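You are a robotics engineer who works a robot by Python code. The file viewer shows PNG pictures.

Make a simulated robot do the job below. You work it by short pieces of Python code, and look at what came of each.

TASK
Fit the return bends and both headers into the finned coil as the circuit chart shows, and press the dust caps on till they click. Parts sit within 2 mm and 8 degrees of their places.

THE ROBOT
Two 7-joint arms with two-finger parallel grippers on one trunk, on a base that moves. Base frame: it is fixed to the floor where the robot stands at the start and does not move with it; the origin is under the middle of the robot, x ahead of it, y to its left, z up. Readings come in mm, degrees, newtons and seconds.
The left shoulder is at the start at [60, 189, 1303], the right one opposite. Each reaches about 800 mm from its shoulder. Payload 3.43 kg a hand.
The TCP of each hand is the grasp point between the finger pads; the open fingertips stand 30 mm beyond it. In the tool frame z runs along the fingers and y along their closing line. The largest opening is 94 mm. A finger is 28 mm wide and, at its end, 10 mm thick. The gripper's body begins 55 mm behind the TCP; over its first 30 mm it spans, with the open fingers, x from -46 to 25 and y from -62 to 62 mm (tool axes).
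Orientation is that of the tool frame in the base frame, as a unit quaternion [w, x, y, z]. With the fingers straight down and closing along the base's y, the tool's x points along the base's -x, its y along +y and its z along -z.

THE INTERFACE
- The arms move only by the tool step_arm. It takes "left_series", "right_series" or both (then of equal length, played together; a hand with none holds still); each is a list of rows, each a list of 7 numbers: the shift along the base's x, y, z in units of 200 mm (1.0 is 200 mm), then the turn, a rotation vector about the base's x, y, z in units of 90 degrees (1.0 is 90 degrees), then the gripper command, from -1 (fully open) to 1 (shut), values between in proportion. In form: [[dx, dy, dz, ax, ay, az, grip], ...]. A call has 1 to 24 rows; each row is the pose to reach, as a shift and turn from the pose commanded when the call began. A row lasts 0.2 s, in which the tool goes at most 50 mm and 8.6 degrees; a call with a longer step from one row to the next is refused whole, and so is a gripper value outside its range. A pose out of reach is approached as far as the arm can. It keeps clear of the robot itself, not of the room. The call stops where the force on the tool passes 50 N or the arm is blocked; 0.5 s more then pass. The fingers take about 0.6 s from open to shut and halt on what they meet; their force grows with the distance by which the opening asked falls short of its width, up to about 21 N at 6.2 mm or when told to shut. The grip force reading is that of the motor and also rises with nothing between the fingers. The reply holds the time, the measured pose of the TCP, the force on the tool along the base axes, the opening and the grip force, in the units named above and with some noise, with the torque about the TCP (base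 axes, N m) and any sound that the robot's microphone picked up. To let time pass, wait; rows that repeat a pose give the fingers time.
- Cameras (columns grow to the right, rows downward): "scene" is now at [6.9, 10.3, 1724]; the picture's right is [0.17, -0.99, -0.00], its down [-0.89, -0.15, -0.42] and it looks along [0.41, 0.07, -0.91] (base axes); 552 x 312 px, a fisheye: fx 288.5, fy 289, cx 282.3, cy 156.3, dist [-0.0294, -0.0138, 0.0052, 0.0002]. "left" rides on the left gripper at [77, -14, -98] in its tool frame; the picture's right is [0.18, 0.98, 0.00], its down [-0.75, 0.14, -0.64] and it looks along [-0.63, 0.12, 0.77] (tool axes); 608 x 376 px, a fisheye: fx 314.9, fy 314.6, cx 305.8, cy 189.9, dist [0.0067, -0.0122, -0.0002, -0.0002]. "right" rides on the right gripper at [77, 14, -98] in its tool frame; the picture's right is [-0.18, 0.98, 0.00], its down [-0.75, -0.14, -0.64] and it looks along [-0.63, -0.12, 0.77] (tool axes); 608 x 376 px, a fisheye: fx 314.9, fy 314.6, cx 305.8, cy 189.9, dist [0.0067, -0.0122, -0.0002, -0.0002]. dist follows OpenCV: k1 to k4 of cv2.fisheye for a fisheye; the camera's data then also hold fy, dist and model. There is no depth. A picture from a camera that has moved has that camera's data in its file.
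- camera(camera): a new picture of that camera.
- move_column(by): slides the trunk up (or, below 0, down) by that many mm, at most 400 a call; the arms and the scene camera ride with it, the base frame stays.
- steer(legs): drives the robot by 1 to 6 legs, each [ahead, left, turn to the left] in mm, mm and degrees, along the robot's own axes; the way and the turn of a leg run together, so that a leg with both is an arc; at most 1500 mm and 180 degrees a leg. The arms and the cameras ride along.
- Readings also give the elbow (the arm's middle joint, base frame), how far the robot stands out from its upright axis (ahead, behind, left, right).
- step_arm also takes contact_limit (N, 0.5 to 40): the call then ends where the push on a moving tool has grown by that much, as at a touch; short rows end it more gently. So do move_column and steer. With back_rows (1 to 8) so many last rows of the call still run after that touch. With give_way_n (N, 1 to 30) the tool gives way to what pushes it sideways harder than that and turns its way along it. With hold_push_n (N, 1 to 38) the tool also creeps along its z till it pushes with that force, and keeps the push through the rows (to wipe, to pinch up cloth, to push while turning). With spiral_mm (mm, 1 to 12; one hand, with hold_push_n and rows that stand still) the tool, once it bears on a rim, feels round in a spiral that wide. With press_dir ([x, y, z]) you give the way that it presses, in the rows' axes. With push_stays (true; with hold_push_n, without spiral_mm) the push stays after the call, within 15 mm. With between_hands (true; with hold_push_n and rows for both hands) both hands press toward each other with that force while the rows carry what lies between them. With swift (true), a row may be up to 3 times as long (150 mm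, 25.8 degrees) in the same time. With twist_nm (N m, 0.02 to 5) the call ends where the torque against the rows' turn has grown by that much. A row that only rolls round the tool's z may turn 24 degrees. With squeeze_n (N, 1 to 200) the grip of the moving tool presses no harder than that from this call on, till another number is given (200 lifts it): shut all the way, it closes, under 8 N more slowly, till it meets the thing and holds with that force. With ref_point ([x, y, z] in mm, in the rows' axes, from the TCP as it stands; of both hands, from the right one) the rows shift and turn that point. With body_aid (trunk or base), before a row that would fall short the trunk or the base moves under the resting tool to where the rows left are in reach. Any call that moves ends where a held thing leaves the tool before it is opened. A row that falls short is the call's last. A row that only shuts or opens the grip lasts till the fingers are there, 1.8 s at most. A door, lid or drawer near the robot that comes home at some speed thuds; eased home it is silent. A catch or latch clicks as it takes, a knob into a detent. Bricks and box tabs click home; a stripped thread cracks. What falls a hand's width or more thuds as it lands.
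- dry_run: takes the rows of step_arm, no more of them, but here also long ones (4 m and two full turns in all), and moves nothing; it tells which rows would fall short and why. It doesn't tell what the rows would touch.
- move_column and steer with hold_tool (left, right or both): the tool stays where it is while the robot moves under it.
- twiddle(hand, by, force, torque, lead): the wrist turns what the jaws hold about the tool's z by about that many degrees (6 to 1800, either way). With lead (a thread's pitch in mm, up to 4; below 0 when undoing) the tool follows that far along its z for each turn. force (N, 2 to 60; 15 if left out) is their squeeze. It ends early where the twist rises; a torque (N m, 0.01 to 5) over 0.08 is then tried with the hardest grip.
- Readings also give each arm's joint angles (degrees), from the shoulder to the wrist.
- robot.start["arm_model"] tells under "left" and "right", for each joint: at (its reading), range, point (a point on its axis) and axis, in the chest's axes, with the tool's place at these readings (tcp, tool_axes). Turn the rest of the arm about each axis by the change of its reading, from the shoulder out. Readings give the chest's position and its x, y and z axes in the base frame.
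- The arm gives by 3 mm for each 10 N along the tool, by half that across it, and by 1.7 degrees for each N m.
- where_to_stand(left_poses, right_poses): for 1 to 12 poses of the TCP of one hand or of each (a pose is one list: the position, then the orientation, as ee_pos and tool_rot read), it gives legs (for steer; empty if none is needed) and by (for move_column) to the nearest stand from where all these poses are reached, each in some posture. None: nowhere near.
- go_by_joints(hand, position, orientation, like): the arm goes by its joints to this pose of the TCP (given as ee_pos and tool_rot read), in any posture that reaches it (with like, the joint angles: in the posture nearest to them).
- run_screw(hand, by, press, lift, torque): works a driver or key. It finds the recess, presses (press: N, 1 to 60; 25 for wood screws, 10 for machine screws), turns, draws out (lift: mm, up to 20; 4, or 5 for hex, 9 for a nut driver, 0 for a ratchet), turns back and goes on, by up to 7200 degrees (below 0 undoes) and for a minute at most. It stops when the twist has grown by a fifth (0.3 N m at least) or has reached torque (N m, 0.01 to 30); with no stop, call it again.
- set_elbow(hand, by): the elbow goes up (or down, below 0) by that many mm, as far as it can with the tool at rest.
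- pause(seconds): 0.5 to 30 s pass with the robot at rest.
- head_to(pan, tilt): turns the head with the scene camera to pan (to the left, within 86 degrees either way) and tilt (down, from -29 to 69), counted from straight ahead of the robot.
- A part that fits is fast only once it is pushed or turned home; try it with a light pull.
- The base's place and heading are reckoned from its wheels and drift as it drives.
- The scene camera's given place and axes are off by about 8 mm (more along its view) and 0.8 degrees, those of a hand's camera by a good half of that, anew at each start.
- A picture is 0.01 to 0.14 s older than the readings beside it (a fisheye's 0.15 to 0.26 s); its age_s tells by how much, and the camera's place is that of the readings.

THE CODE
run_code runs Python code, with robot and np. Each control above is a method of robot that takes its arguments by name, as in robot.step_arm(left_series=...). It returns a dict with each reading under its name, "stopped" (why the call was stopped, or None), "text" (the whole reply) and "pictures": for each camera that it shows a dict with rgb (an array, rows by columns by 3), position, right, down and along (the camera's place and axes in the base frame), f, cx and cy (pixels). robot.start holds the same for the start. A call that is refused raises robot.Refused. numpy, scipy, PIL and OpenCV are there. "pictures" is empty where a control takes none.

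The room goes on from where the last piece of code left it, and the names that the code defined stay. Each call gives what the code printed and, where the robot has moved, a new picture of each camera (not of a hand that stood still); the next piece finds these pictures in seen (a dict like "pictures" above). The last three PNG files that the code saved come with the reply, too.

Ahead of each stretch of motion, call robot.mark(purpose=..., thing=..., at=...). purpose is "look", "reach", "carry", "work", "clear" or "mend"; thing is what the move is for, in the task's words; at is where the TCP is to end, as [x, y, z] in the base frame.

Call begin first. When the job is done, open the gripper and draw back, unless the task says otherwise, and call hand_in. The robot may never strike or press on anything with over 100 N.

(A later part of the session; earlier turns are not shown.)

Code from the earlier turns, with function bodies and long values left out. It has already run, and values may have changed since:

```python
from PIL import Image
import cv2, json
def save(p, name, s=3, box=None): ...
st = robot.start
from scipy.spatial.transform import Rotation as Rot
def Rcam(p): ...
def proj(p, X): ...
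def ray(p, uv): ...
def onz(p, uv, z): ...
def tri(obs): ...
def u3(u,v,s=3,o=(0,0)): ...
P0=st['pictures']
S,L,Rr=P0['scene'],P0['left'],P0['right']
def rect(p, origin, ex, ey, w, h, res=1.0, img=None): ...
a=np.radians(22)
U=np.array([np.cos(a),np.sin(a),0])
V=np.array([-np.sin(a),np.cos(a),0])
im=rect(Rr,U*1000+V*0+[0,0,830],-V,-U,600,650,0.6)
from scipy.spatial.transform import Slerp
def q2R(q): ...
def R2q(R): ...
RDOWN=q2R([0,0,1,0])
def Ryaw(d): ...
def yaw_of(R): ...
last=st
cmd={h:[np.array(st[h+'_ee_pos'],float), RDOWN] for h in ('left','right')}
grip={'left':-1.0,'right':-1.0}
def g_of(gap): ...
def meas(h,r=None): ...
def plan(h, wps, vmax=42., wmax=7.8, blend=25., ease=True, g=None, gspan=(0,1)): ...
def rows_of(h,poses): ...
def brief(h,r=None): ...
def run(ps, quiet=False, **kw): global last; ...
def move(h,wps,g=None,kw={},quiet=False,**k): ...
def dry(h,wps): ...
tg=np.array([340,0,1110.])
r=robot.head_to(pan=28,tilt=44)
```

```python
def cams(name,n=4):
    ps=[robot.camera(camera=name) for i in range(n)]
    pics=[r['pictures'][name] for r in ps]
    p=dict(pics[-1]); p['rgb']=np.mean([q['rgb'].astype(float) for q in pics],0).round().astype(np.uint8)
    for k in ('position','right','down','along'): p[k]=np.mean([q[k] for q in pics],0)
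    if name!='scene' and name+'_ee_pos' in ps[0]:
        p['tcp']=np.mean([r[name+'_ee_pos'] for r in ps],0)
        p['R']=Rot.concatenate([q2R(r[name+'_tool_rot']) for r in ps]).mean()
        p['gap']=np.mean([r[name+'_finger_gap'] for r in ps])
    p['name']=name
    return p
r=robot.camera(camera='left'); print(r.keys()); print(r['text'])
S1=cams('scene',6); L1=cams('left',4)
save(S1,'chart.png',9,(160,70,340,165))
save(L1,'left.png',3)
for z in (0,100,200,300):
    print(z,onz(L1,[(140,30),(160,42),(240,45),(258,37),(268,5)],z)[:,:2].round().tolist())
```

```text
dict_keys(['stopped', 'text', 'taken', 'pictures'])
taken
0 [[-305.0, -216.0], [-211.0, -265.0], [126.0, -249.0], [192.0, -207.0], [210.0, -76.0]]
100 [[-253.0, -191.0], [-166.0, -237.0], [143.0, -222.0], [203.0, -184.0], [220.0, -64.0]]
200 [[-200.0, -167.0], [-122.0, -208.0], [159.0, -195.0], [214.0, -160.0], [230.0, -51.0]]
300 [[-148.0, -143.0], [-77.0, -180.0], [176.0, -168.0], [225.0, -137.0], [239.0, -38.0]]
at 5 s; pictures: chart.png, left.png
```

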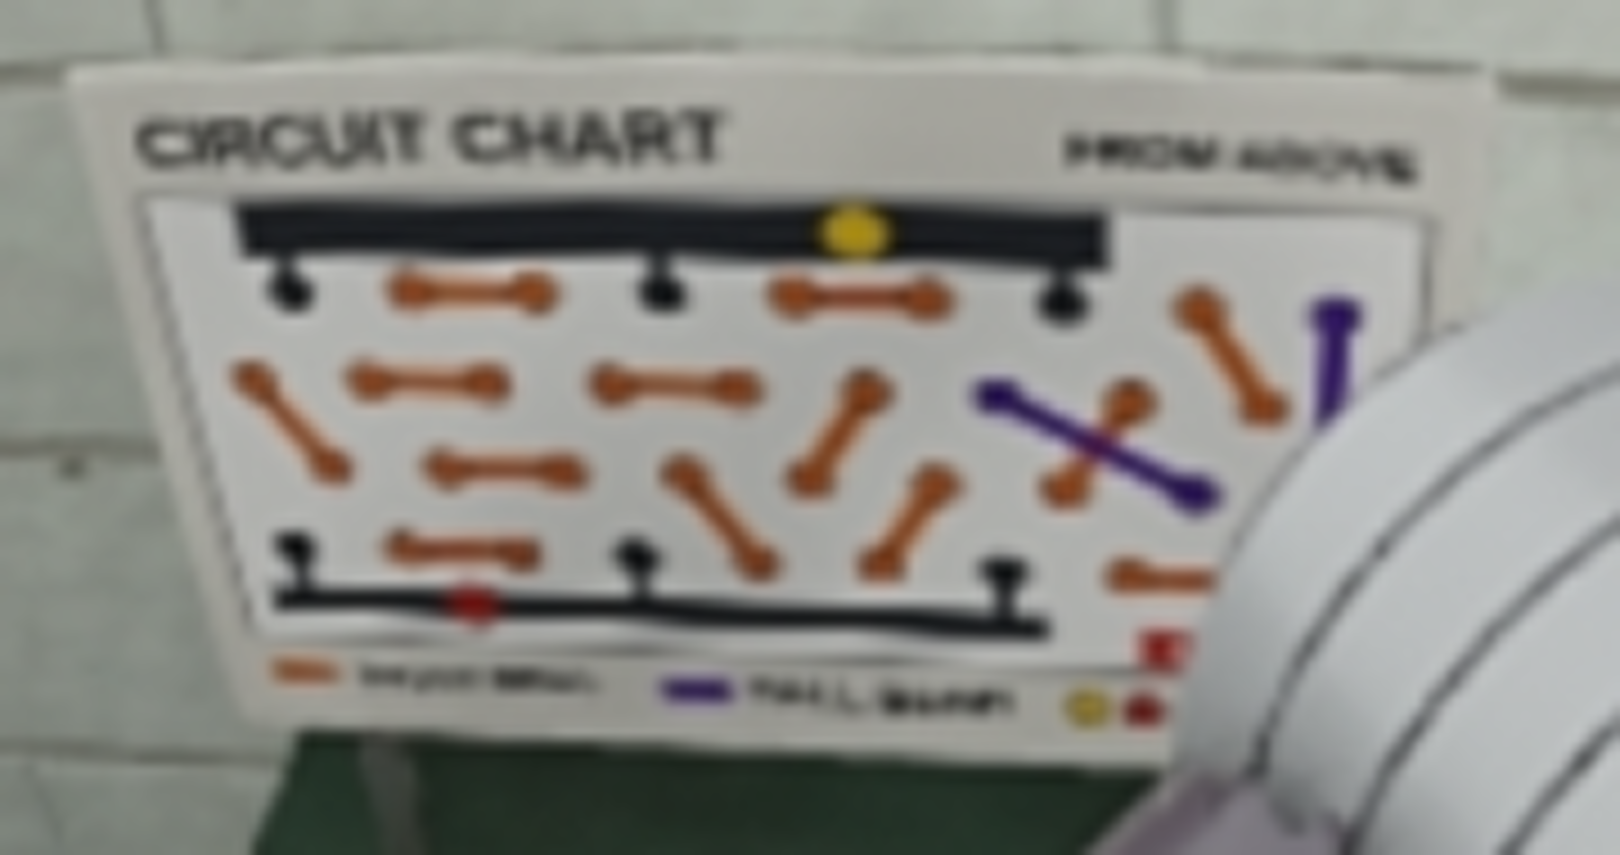

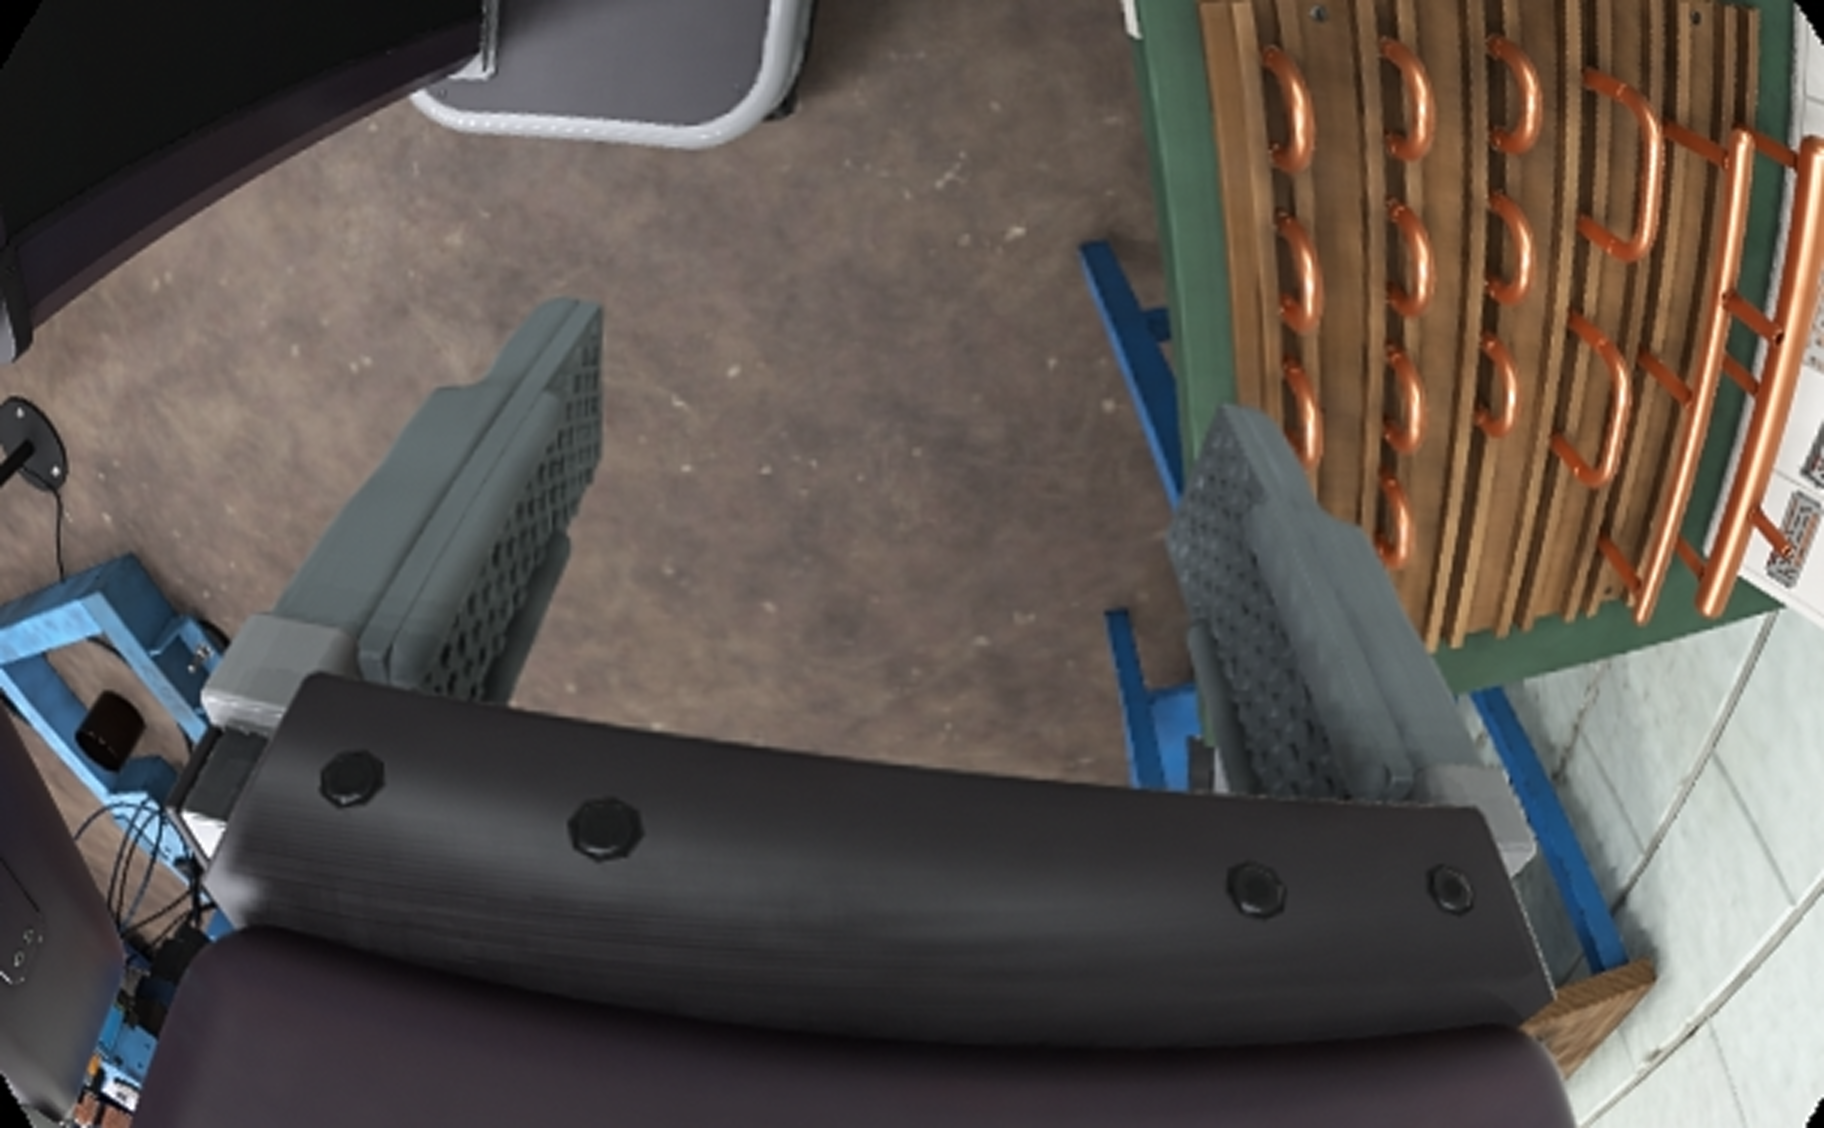

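```python
def setframe(deg):
    global U,V,BA
    BA=deg; a=np.radians(deg); U=np.array([np.cos(a),np.sin(a),0]); V=np.array([-np.sin(a),np.cos(a),0])
setframe(24)
def uvz(X): X=np.asarray(X,float); return np.stack([X@U,X@V,X[...,2]],-1)
def xyz(u,v,z): return U*u+V*v+np.array([0,0,z])
def T(name,obs):
    X,e=tri(obs); print(name,uvz(X),e); return X
T('leg foot',[(Rr,u3(1052,168)),(L1,u3(1107,243))])
T('shelf corner',[(Rr,u3(1112,278)),(L1,u3(1150,310))])
T('shelf corner',[(Rr,u3(1112,278)),(S,u3(1078,483))])
T('label end',[(Rr,u3(1680,207)),(L1,u3(1140,37))])
T('b r1c1 top',[(Rr,u3(1690,328)),(L1,u3(1302,112)),(L,u3(400,88))])
T('b r2c1 top',[(Rr,u3(1697,395)),(L1,u3(1422,100)),(L,u3(447,203))])
T('b r3c1 top',[(Rr,u3(1700,453)),(L1,u3(1530,97)),(L,u3(492,322))])
T('b r2c2 top',[(Rr,u3(1613,443)),(L1,u3(1422,262)),(L,u3(322,265))])
T('b r2c3 top',[(Rr,u3(1522,495)),(L1,u3(1413,403)),(L,u3(222,315))])
T('tall1 top',[(Rr,u3(1690,547)),(L1,u3(1655,175))])
T('thin left end',[(Rr,u3(1724,582)),(L1,u3(1742,135))])
T('thick left end',[(Rr,u3(1727,630)),(L1,u3(1815,145)),(L,u3(603,653))])
T('thin stub top',[(Rr,u3(1670,660)),(L1,u3(1778,335))])
T('thick stub top',[(Rr,u3(1527,785)),(L1,u3(1787,550))])
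print(uvz(onz(Rr,[u3(1112,278),u3(1400,130),u3(1650,0)],200)))
print('red',uvz(onz(Rr,[u3(1808,605)],815)))
save(Rr,'a.png',10,(560,150,608,230)); save(S1,'b.png',6,(160,140,340,260))
```

```text
leg foot [ 463.04 -541.07  -21.06] [array([0.3, 3.5]), array([-3.4, -1.3])]
shelf corner [ 487.59 -523.23  285.2 ] [array([ 0.1, -4.2]), array([3.8, 2.2])]
shelf corner [ 486.32 -532.02  354.02] [array([1.3, 4.8]), array([-0.1,  3. ])]
label end [ 412.06 -135.49  779.95] [array([ 0.1, -0.6]), array([0.8, 0.4])]
b r1c1 top [ 463.4  -170.96  826.09] [array([ 1.4, -2.4]), array([-2.5,  3.2]), array([1.5, 5.1])]
b r2c1 top [ 520.56 -170.78  826.39] [array([ 1.4, -2.2]), array([-2.6,  3.7]), array([2. , 4.8])]
b r3c1 top [ 578.48 -172.21  826.55] [array([ 1.3, -0.7]), array([-2.4,  4. ]), array([3. , 2.2])]
b r2c2 top [ 521.66 -249.27  825.6 ] [array([ 1.1, -1.9]), array([-1.9,  3.4]), array([2. , 3.2])]
b r2c3 top [ 521.24 -326.87  825.98] [array([ 0.9, -2.5]), array([-1.4,  3.1]), array([1.7, 3.1])]
tall1 top [ 649.21 -200.54  843.49] [array([0. , 0.3]), array([-0.3, -0.2])]
thin left end [ 695.08 -174.16  858.11] [array([0.1, 0.5]), array([-0.7, -0.4])]
thick left end [ 741.31 -176.42  871.95] [array([0.5, 0.7]), array([-0.5,  1.9]), array([ 1.8, -1.3])]
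thin stub top [ 690.95 -256.09  902.07] [array([0.5, 2.7]), array([-3.2, -2.3])]
thick stub top [ 747.87 -393.22  909.74] [array([0.6, 2.9]), array([-2.8, -2.4])]
[[ 539.96 -535.17  200.  ]
 [ 547.06 -124.32  200.  ]
 [ 533.87  314.6   200.  ]]
red [[881.38 -20.05 815.  ]]
at 5 s; pictures: a.png, b.png
```

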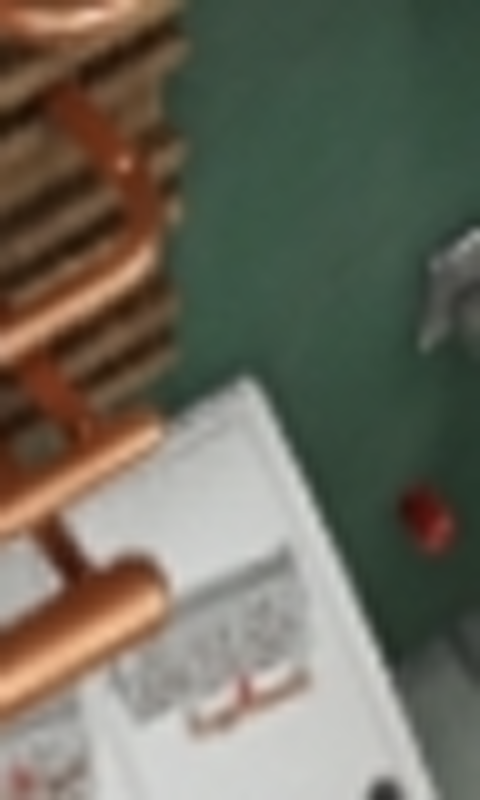

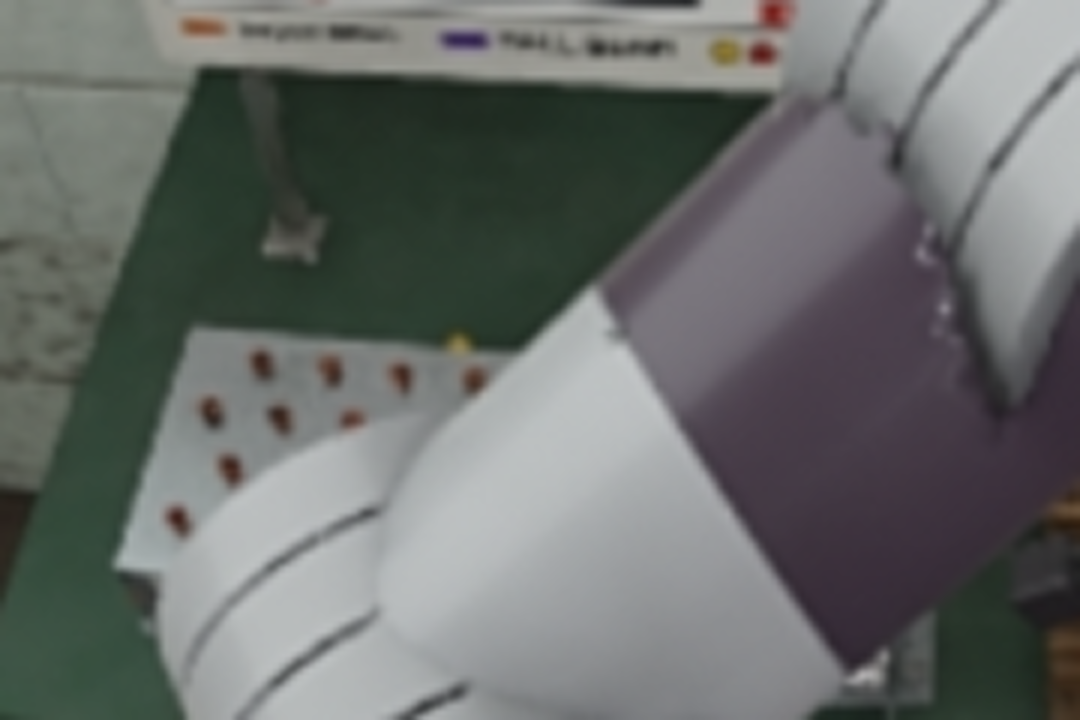

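```python
c9=lambda u,v:u3(u,v,9,(160,70))
A=T('purple legend',[(L,u3(1572,812)),(S1,c9(697,690))])
B=T('red dot',[(L,u3(1762,833)),(S1,c9(472,605))])
T('r2c3',[(L,u3(1652,1048)),(S1,c9(683,472))])
T('left post foot',[(L,u3(1620,487)),(S1,u3(293,238,6,(160,140)))])
T('yellow top',[(L,u3(1450,390)),(S1,u3(458,343,6,(160,140)))])
T('r0c0',[(L,u3(1755,278)),(S1,u3(260,360,6,(160,140)))])
def onu(p,uv,u):
    d=ray(p,uv); t=(u-p['position']@U)/(d@U); return uvz(p['position']+d*t[:,None])
for u in (800,830,860):
    print(u,onu(S1,[c9(70,68),c9(1495,70),c9(250,727),c9(1170,770)],u).round().tolist(), onu(S,[u3(735,130)],u).round())
print('posts',uvz(onz(L,[u3(995,603),u3(1620,487)],782)))
print('sheet',uvz(onz(L,[u3(828,610),u3(890,765)],780)))
print('red',uvz(onz(Rr,[u3(420,500,10,(560,150))],780)), 'post foot', uvz(onz(Rr,[u3(430,345,10,(560,150)),u3(428,265,10,(560,150))],780)), 'sheet', uvz(onz(Rr,[u3(245,375,10,(560,150))],780)))
save(S,'a.png',8,(190,0,360,90))
```

```text
purple legend [ 838.78  268.57 1007.37] [array([-3.3,  6.1]), array([-1.6,  1.9])]
red dot [ 829.87  359.03 1057.69] [array([-2.7,  6.6]), array([-1.5,  2.1])]
r2c3 [ 840.08  261.82 1127.33] [array([-4.3,  4.9]), array([-1.7,  1.4])]
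left post foot [819.83 411.7  817.92] [array([0.6, 5.6]), array([-0.3,  2.4])]
yellow top [709.85 259.67 849.63] [array([3.3, 7.5]), array([0.5, 2.9])]
r0c0 [612.68 352.88 946.09] [array([3.5, 8.8]), array([0.4, 3.1])]
800 [[800.0, 457.0, 1345.0], [800.0, -46.0, 1347.0], [800.0, 455.0, 1021.0], [800.0, 57.0, 1021.0]] [[ 800.  -52. 1013.]]
830 [[830.0, 474.0, 1329.0], [830.0, -49.0, 1331.0], [830.0, 471.0, 992.0], [830.0, 58.0, 992.0]] [[830. -55. 986.]]
860 [[860.0, 491.0, 1313.0], [860.0, -52.0, 1315.0], [860.0, 488.0, 963.0], [860.0, 59.0, 964.0]] [[860. -57. 959.]]
posts [[835.63  11.02 782.  ]
 [838.15 439.21 782.  ]]
sheet [[819.51 -88.51 780.  ]
 [973.76 -89.81 780.  ]]
red [[932.87  10.49 780.  ]] post foot [[855.44   5.17 780.  ]
 [817.09   0.03 780.  ]] sheet [[813.31 -77.11 780.  ]]
at 5 s; pictures: a.png
```

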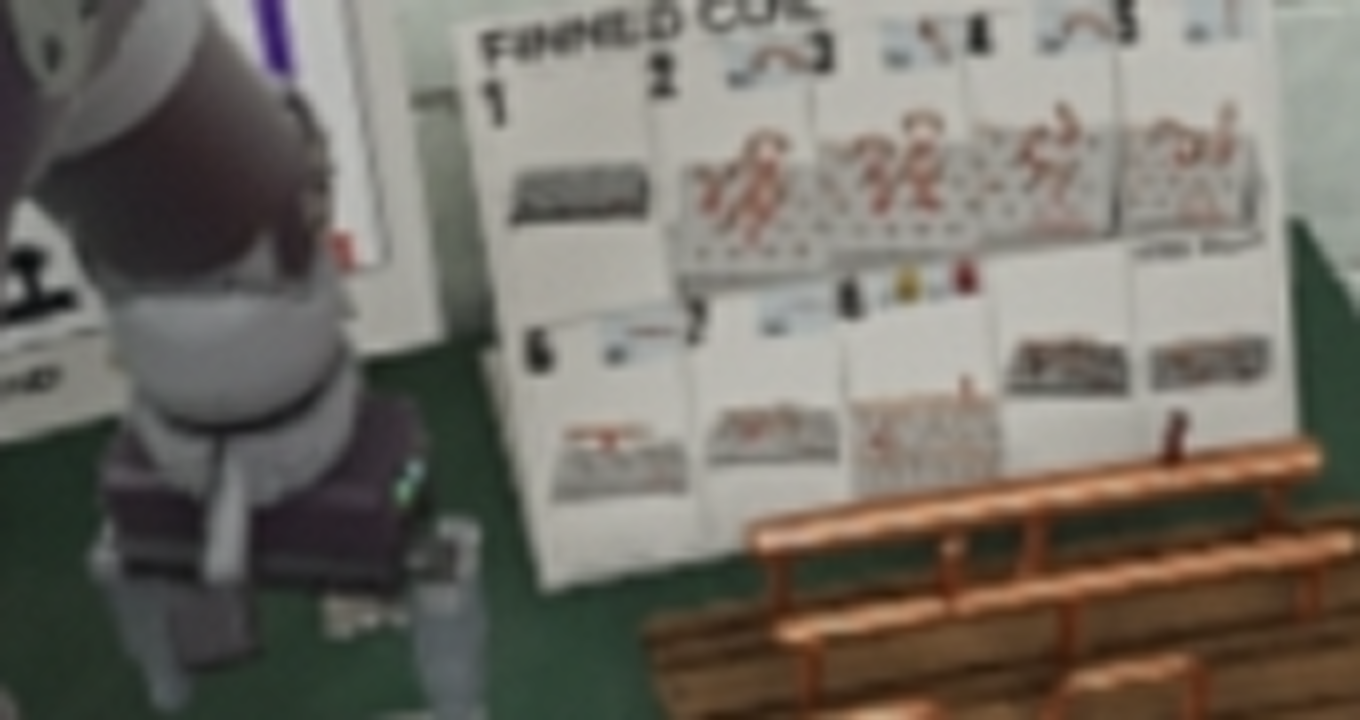

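```python
for p,r_ in ((L,st),):
    p['tcp'],p['R']=meas('left',r_); p['name']='left'
_cams=cams
def cams(name,n=3):
    p=_cams(name,n)
    if name!='scene': p['tcp'],p['R']=meas(name)
    return p
L1['tcp'],L1['R']=meas('left')
robot.mark(purpose='reach',thing='return bends in the rack',at=[575,-112,1110])
r=robot.steer(legs=[[235,-112,0]]); last=r; print(r['text'])
```

```text
t: 7.5
left_ee_pos: [578.2, -110.5, 1111.5]
left_tool_rot: [-0.001, 0.705, 0.709, -0.002]
left_ft_force: [-0.5, -0.3, -0.6]
left_ft_torque: [-0.05, -0.02, 0.0]
left_finger_gap: 94.2
left_grasp_force: 0.0
left_joint angles: [-33.9, 23.3, 17.0, 115.0, 0.3, 24.9, -56.1]
left_elbow: [457.0, -30.5, 1548.2]
right_ee_pos: [560.4, -545.6, 1167.5]
right_tool_rot: [0.0, -0.002, 1.0, 0.0]
right_ft_force: [0.4, 0.7, 0.6]
right_ft_torque: [0.01, -0.04, -0.03]
right_finger_gap: 93.9
right_grasp_force: 0.1
right_joint angles: [43.3, 18.3, 14.7, 109.8, 0.0, 37.1, -43.3]
right_elbow: [420.2, -414.1, 1569.2]
trunk travel left (down, up): [-875.0, 115.0]
robot x, y, heading: [239.3, -110.8, 0.3]
stands out: [402.0, 255.0, 278.0, 497.0]
chest position: [240.0, -114.0, 1303.1]
chest axes: [[1.0, 0.0032, -0.0009], [-0.0032, 1.0, 0.0012], [0.001, -0.0012, 1.0]]
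head pan, tilt: [28.1, 43.9]
at 7 s; pictures: scene, right, left
```

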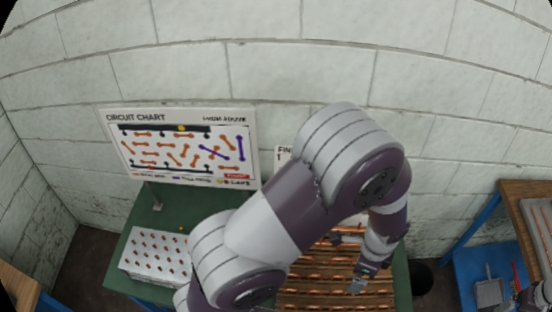

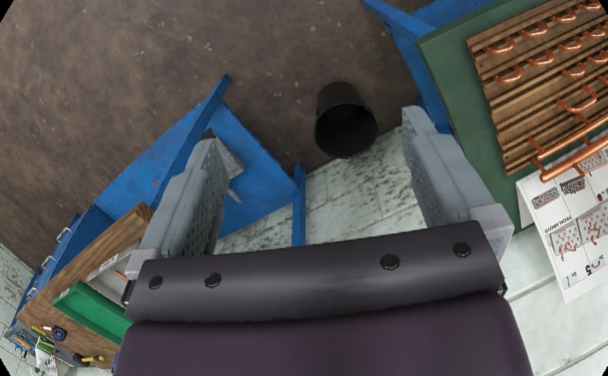

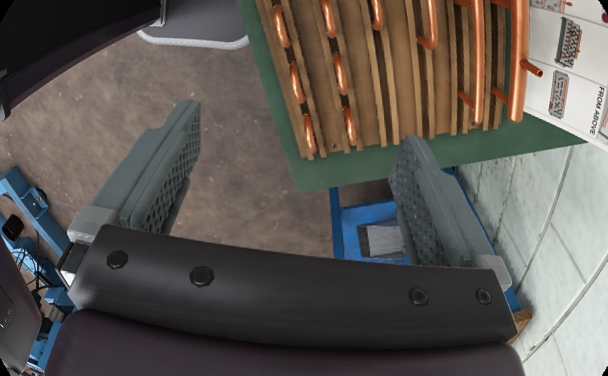

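```python
for h in ('left','right'):
    cmd[h][0]=meas(h)[0]; cmd[h][1]=Rot.from_euler('z',-0.2,degrees=True)*cmd[h][1]
S2=cams('scene',6); L2=cams('left',4); R2=cams('right',4)
im=rect(S2,xyz(828,520,1370),-V,[0,0,-1],620,430,0.45); Image.fromarray(im).save('chart.png')
save(L2,'left.png',3); save(S2,'b.png',8,(110,170,300,300))
```

```text
at 7 s; pictures: chart.png, left.png, b.png
```

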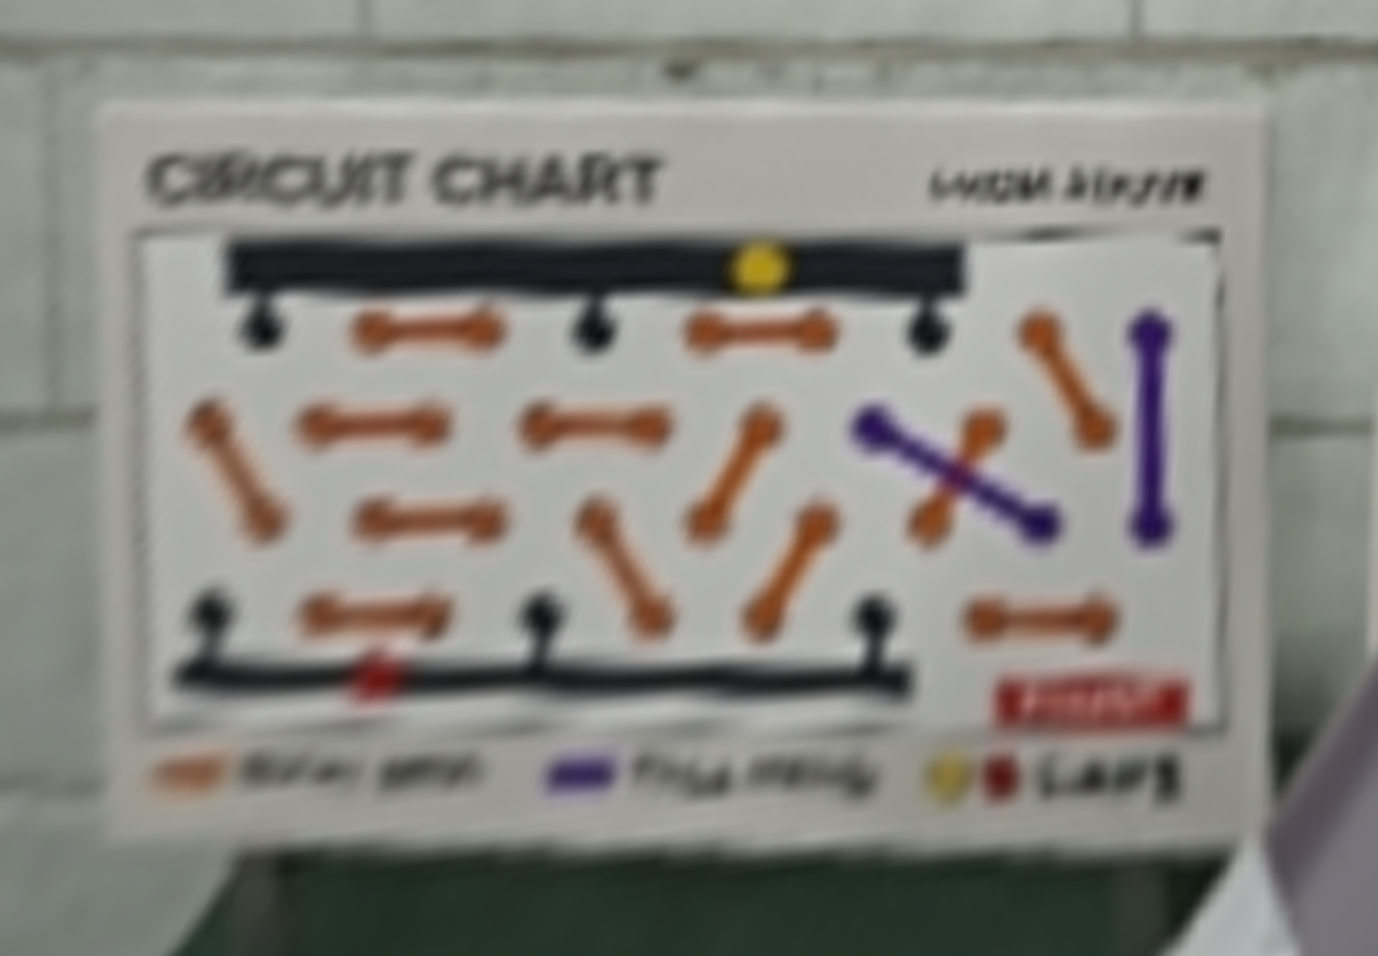

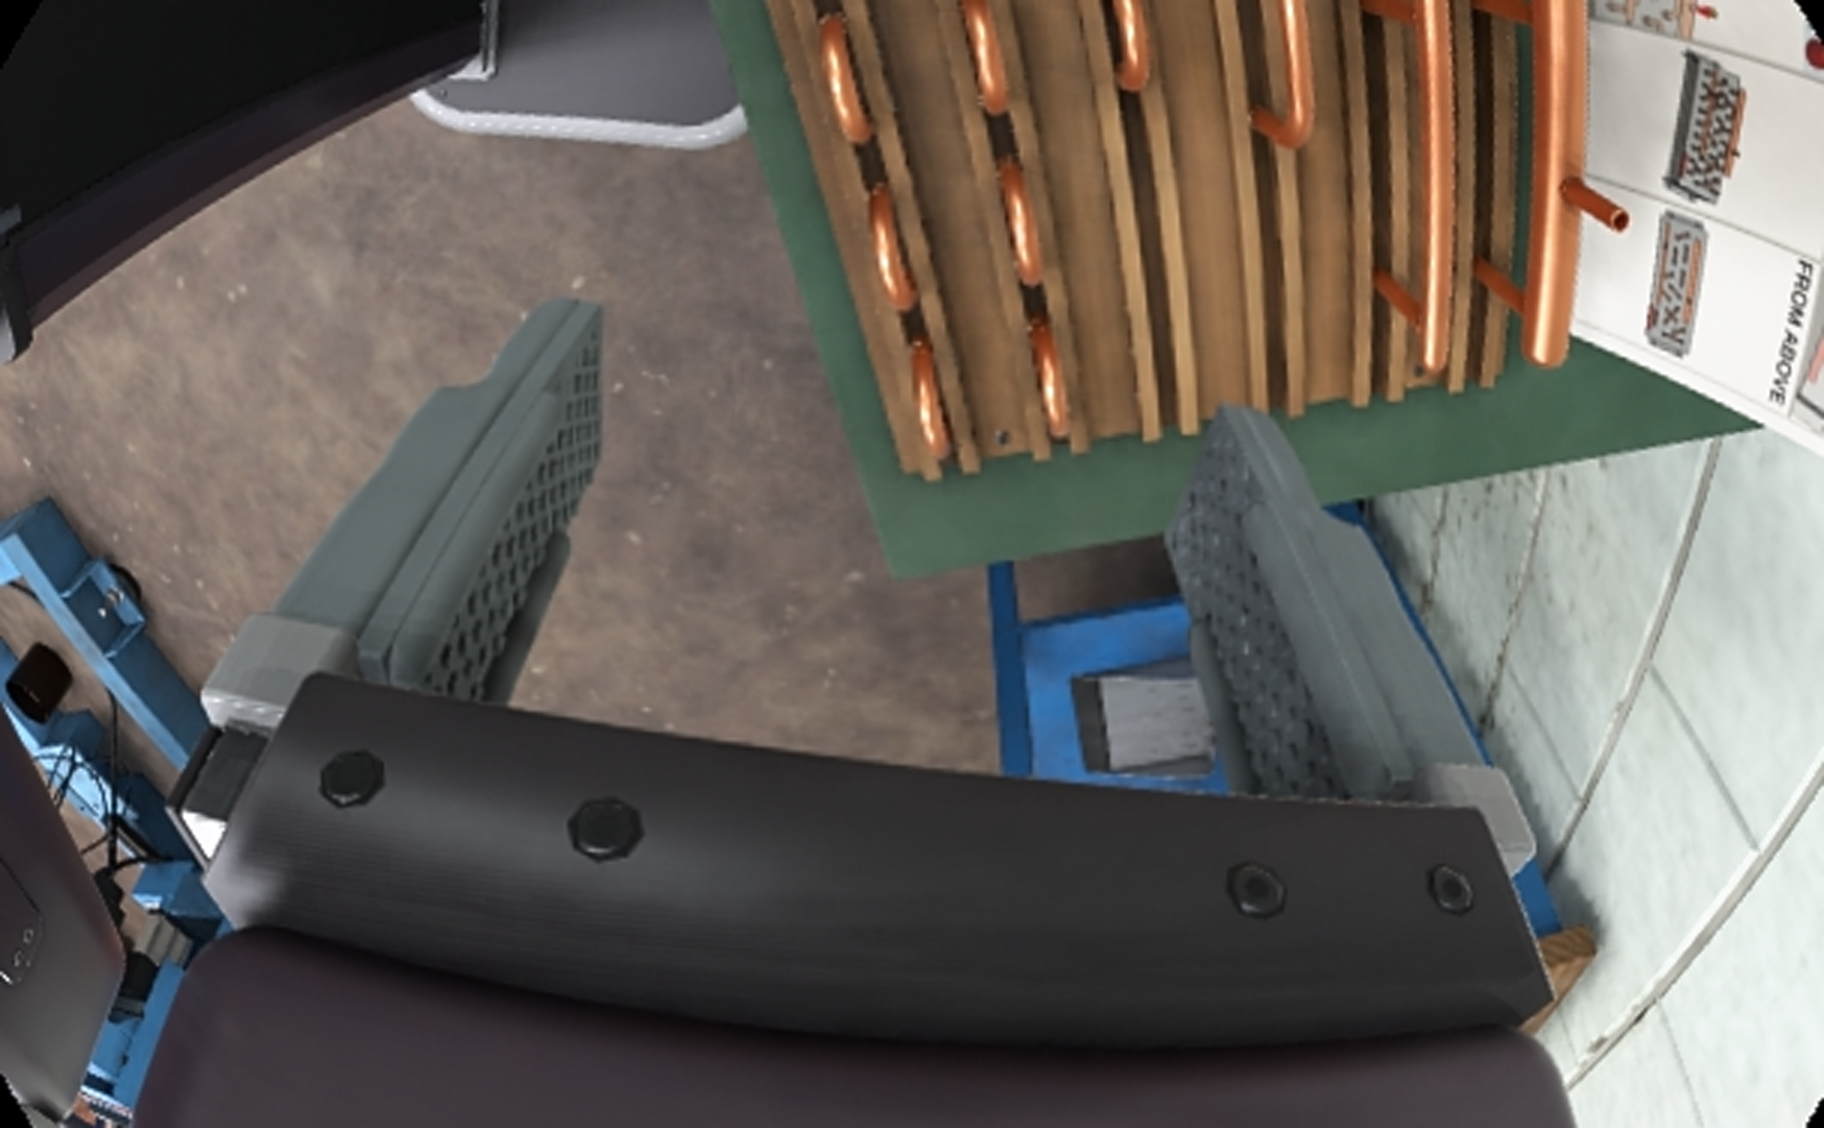

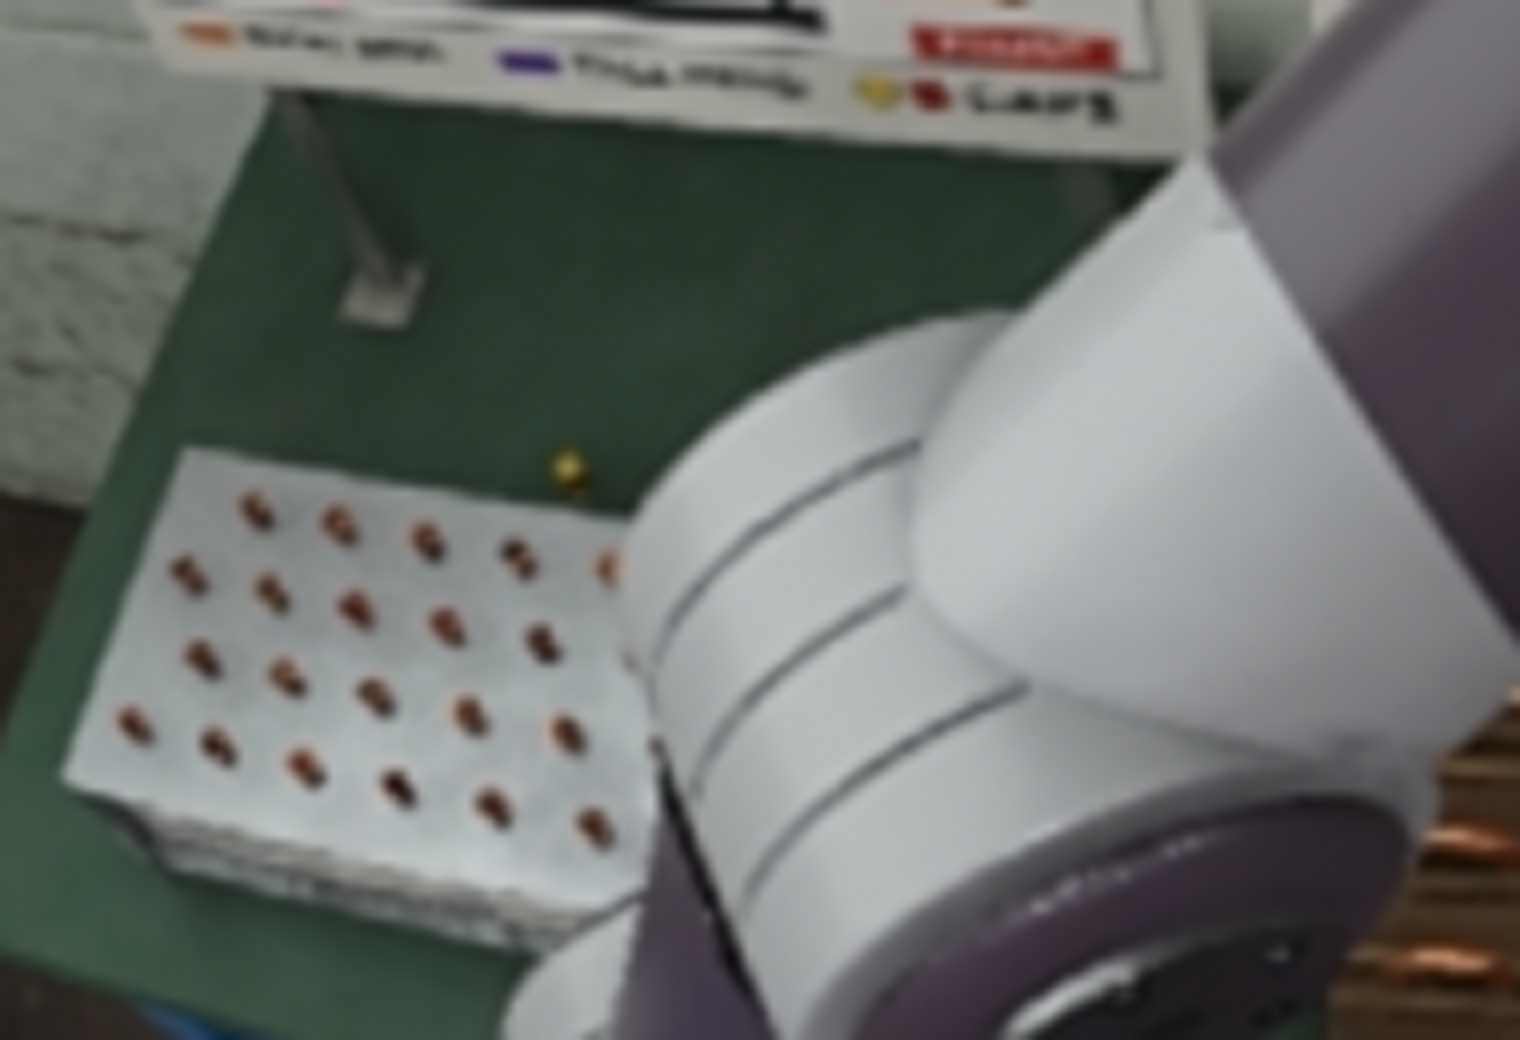

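```python
YP=BA-90
tg=xyz(466,-171,1000)
robot.mark(purpose='reach',thing='short return bend 1',at=xyz(464,-171,848).tolist())
r=move('left',[(tg,Ryaw(YP))],g=g_of(40))
L3=cams('left',4); save(L3,'left.png',3)
print(cmd['left'][0]-meas('left')[0])
```

```text
left t 9.3 pos [495.3  32.1 999.8] ypr [-65.41   0.28  -0.23] F [0.4, 0.1, 0.1] T [0.02, 0.0, 0.01] gap 40.4 gf 0.0 stop None
[-0.04  1.22  0.2 ]
at 9 s; pictures: scene, left, left.png
```

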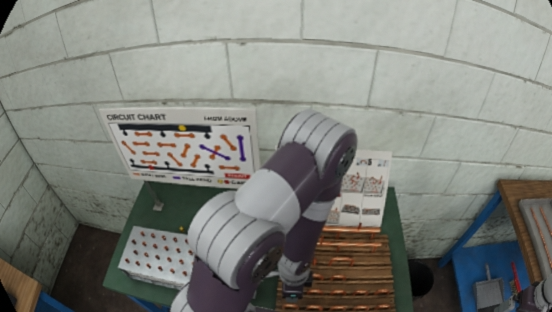

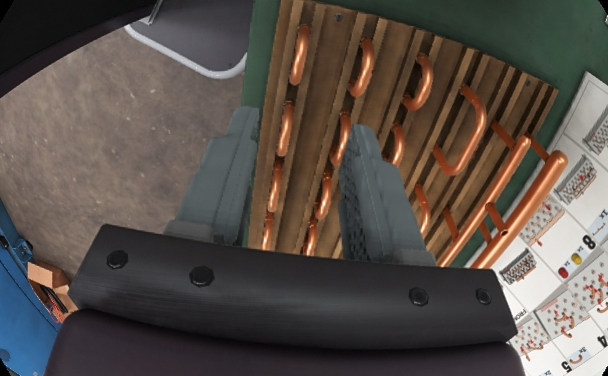

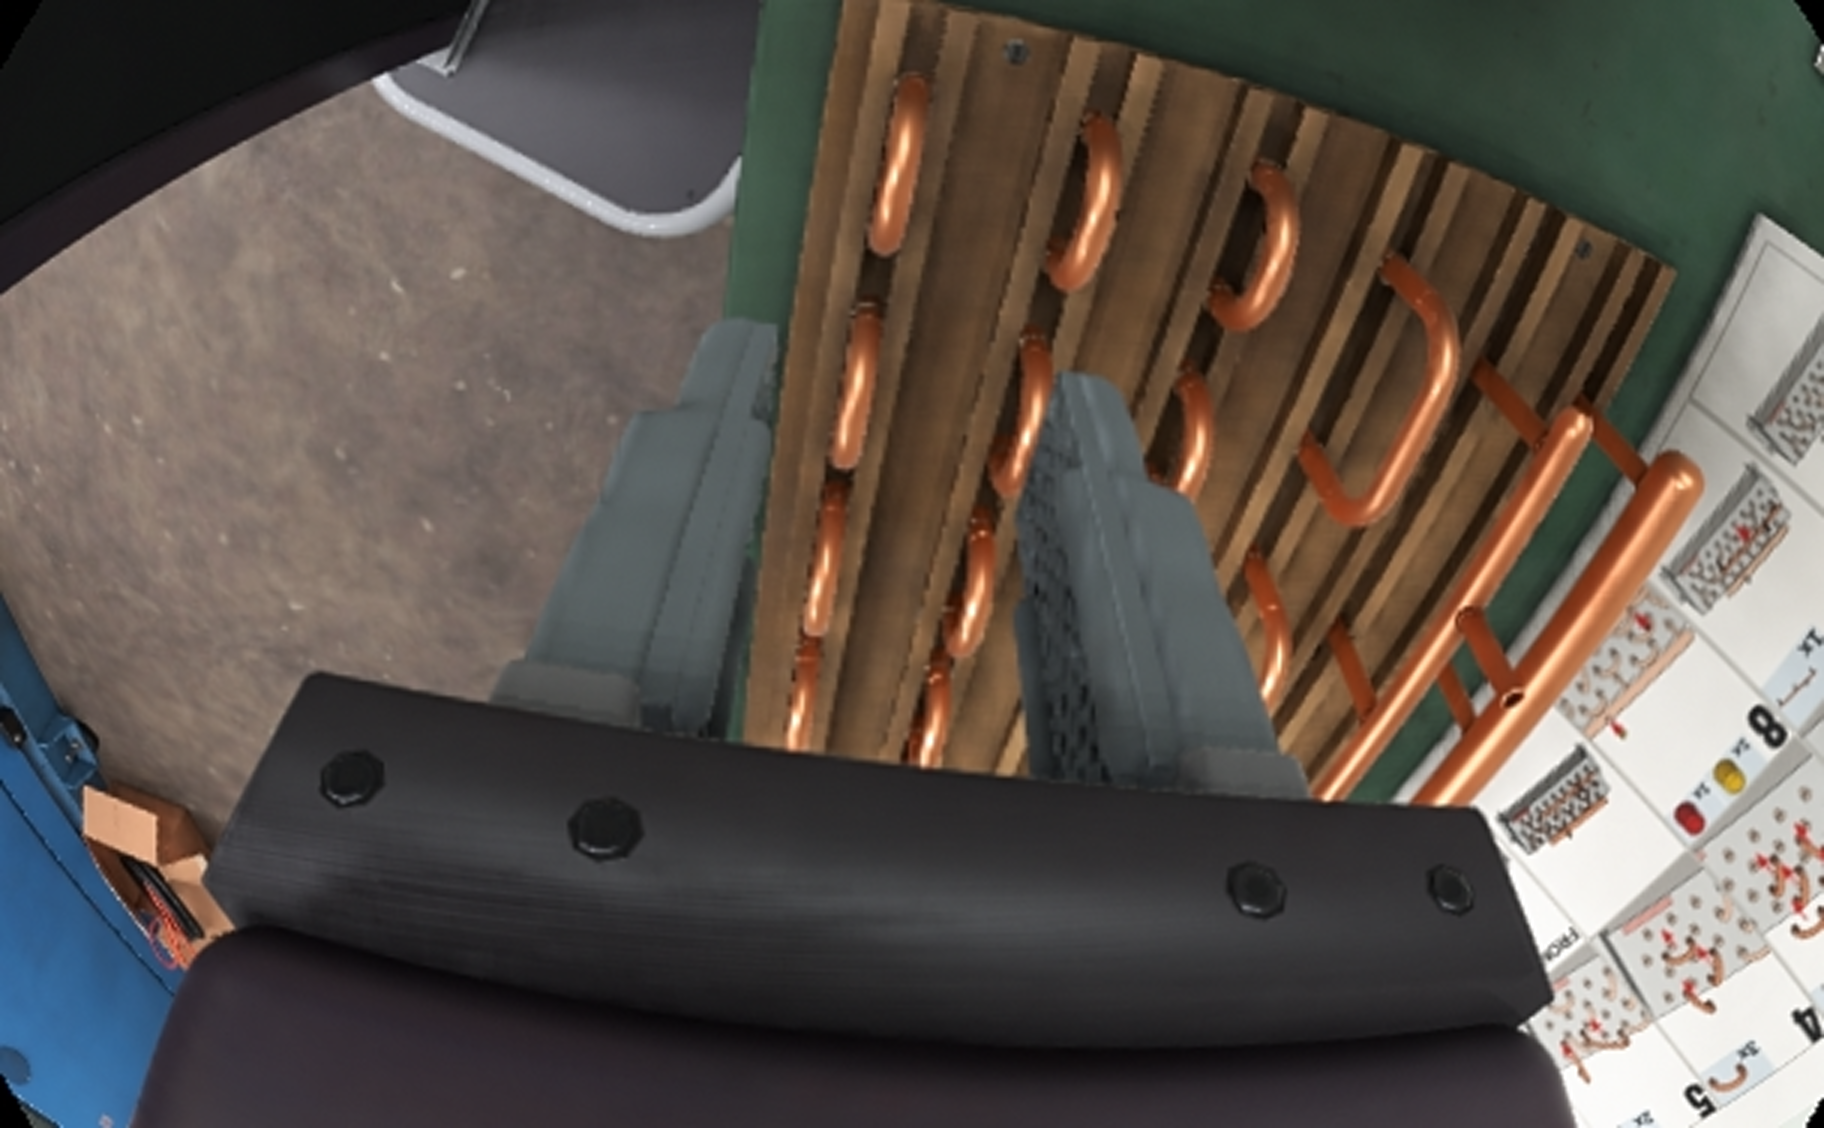

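```python
save(L3,'a.png',8,(270,0,470,130))
# card plane: bottom edge u=817, leaning back
tilt=np.radians(17); up=U*np.sin(tilt)+np.array([0,0,np.cos(tilt)])
ims=[rect(p,xyz(817,-70,782)+up*320,-V,-up,480,330,0.6) for p in (L3,Rr,S2,R2)]
Image.fromarray(np.vstack([np.hstack(ims[:2]),np.hstack(ims[2:])])).save('b.png')
for p in (L,L1,L2,L3):
    Rt=p['R'].as_matrix(); print(Rt.T@(p['position']-p['tcp']), (Rt.T@Rcam(p)).T.round(4).tolist())
rs=[robot.camera(camera='left')['pictures']['left'] for i in range(5)]
print(np.array([q['position'] for q in rs])); print(np.array([q['along'] for q in rs]).round(4).tolist()); print([q['age_s'] for q in rs])
```

```text
[ 76.8 -16.1 -97. ] [[0.1844, 0.9828, -0.0019], [-0.7544, 0.1403, -0.6412], [-0.6299, 0.1197, 0.7674]]
[ 77.54 -12.86 -97.26] [[0.1854, 0.9826, 0.0015], [-0.7535, 0.1432, -0.6417], [-0.6308, 0.1179, 0.7669]]
[ 75.45 -14.98 -96.64] [[0.1847, 0.9828, -0.0003], [-0.7557, 0.1418, -0.6393], [-0.6284, 0.1183, 0.7689]]
[ 76.53 -14.12 -98.53] [[0.1833, 0.9831, 0.0013], [-0.7547, 0.1416, -0.6406], [-0.6299, 0.1164, 0.7679]]
[[ 451.1   96.2 1098.3]
 [ 451.1   96.2 1098.3]
 [ 451.1   96.2 1098.3]
 [ 451.1   96.2 1098.3]
 [ 451.1   96.2 1098.3]]
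[[0.3642, -0.5274, -0.7676], [0.3642, -0.5274, -0.7676], [0.3642, -0.5274, -0.7676], [0.3642, -0.5274, -0.7676], [0.3642, -0.5274, -0.7676]]
[0.186, 0.186, 0.186, 0.186, 0.186]
at 9 s; pictures: a.png, b.png
```

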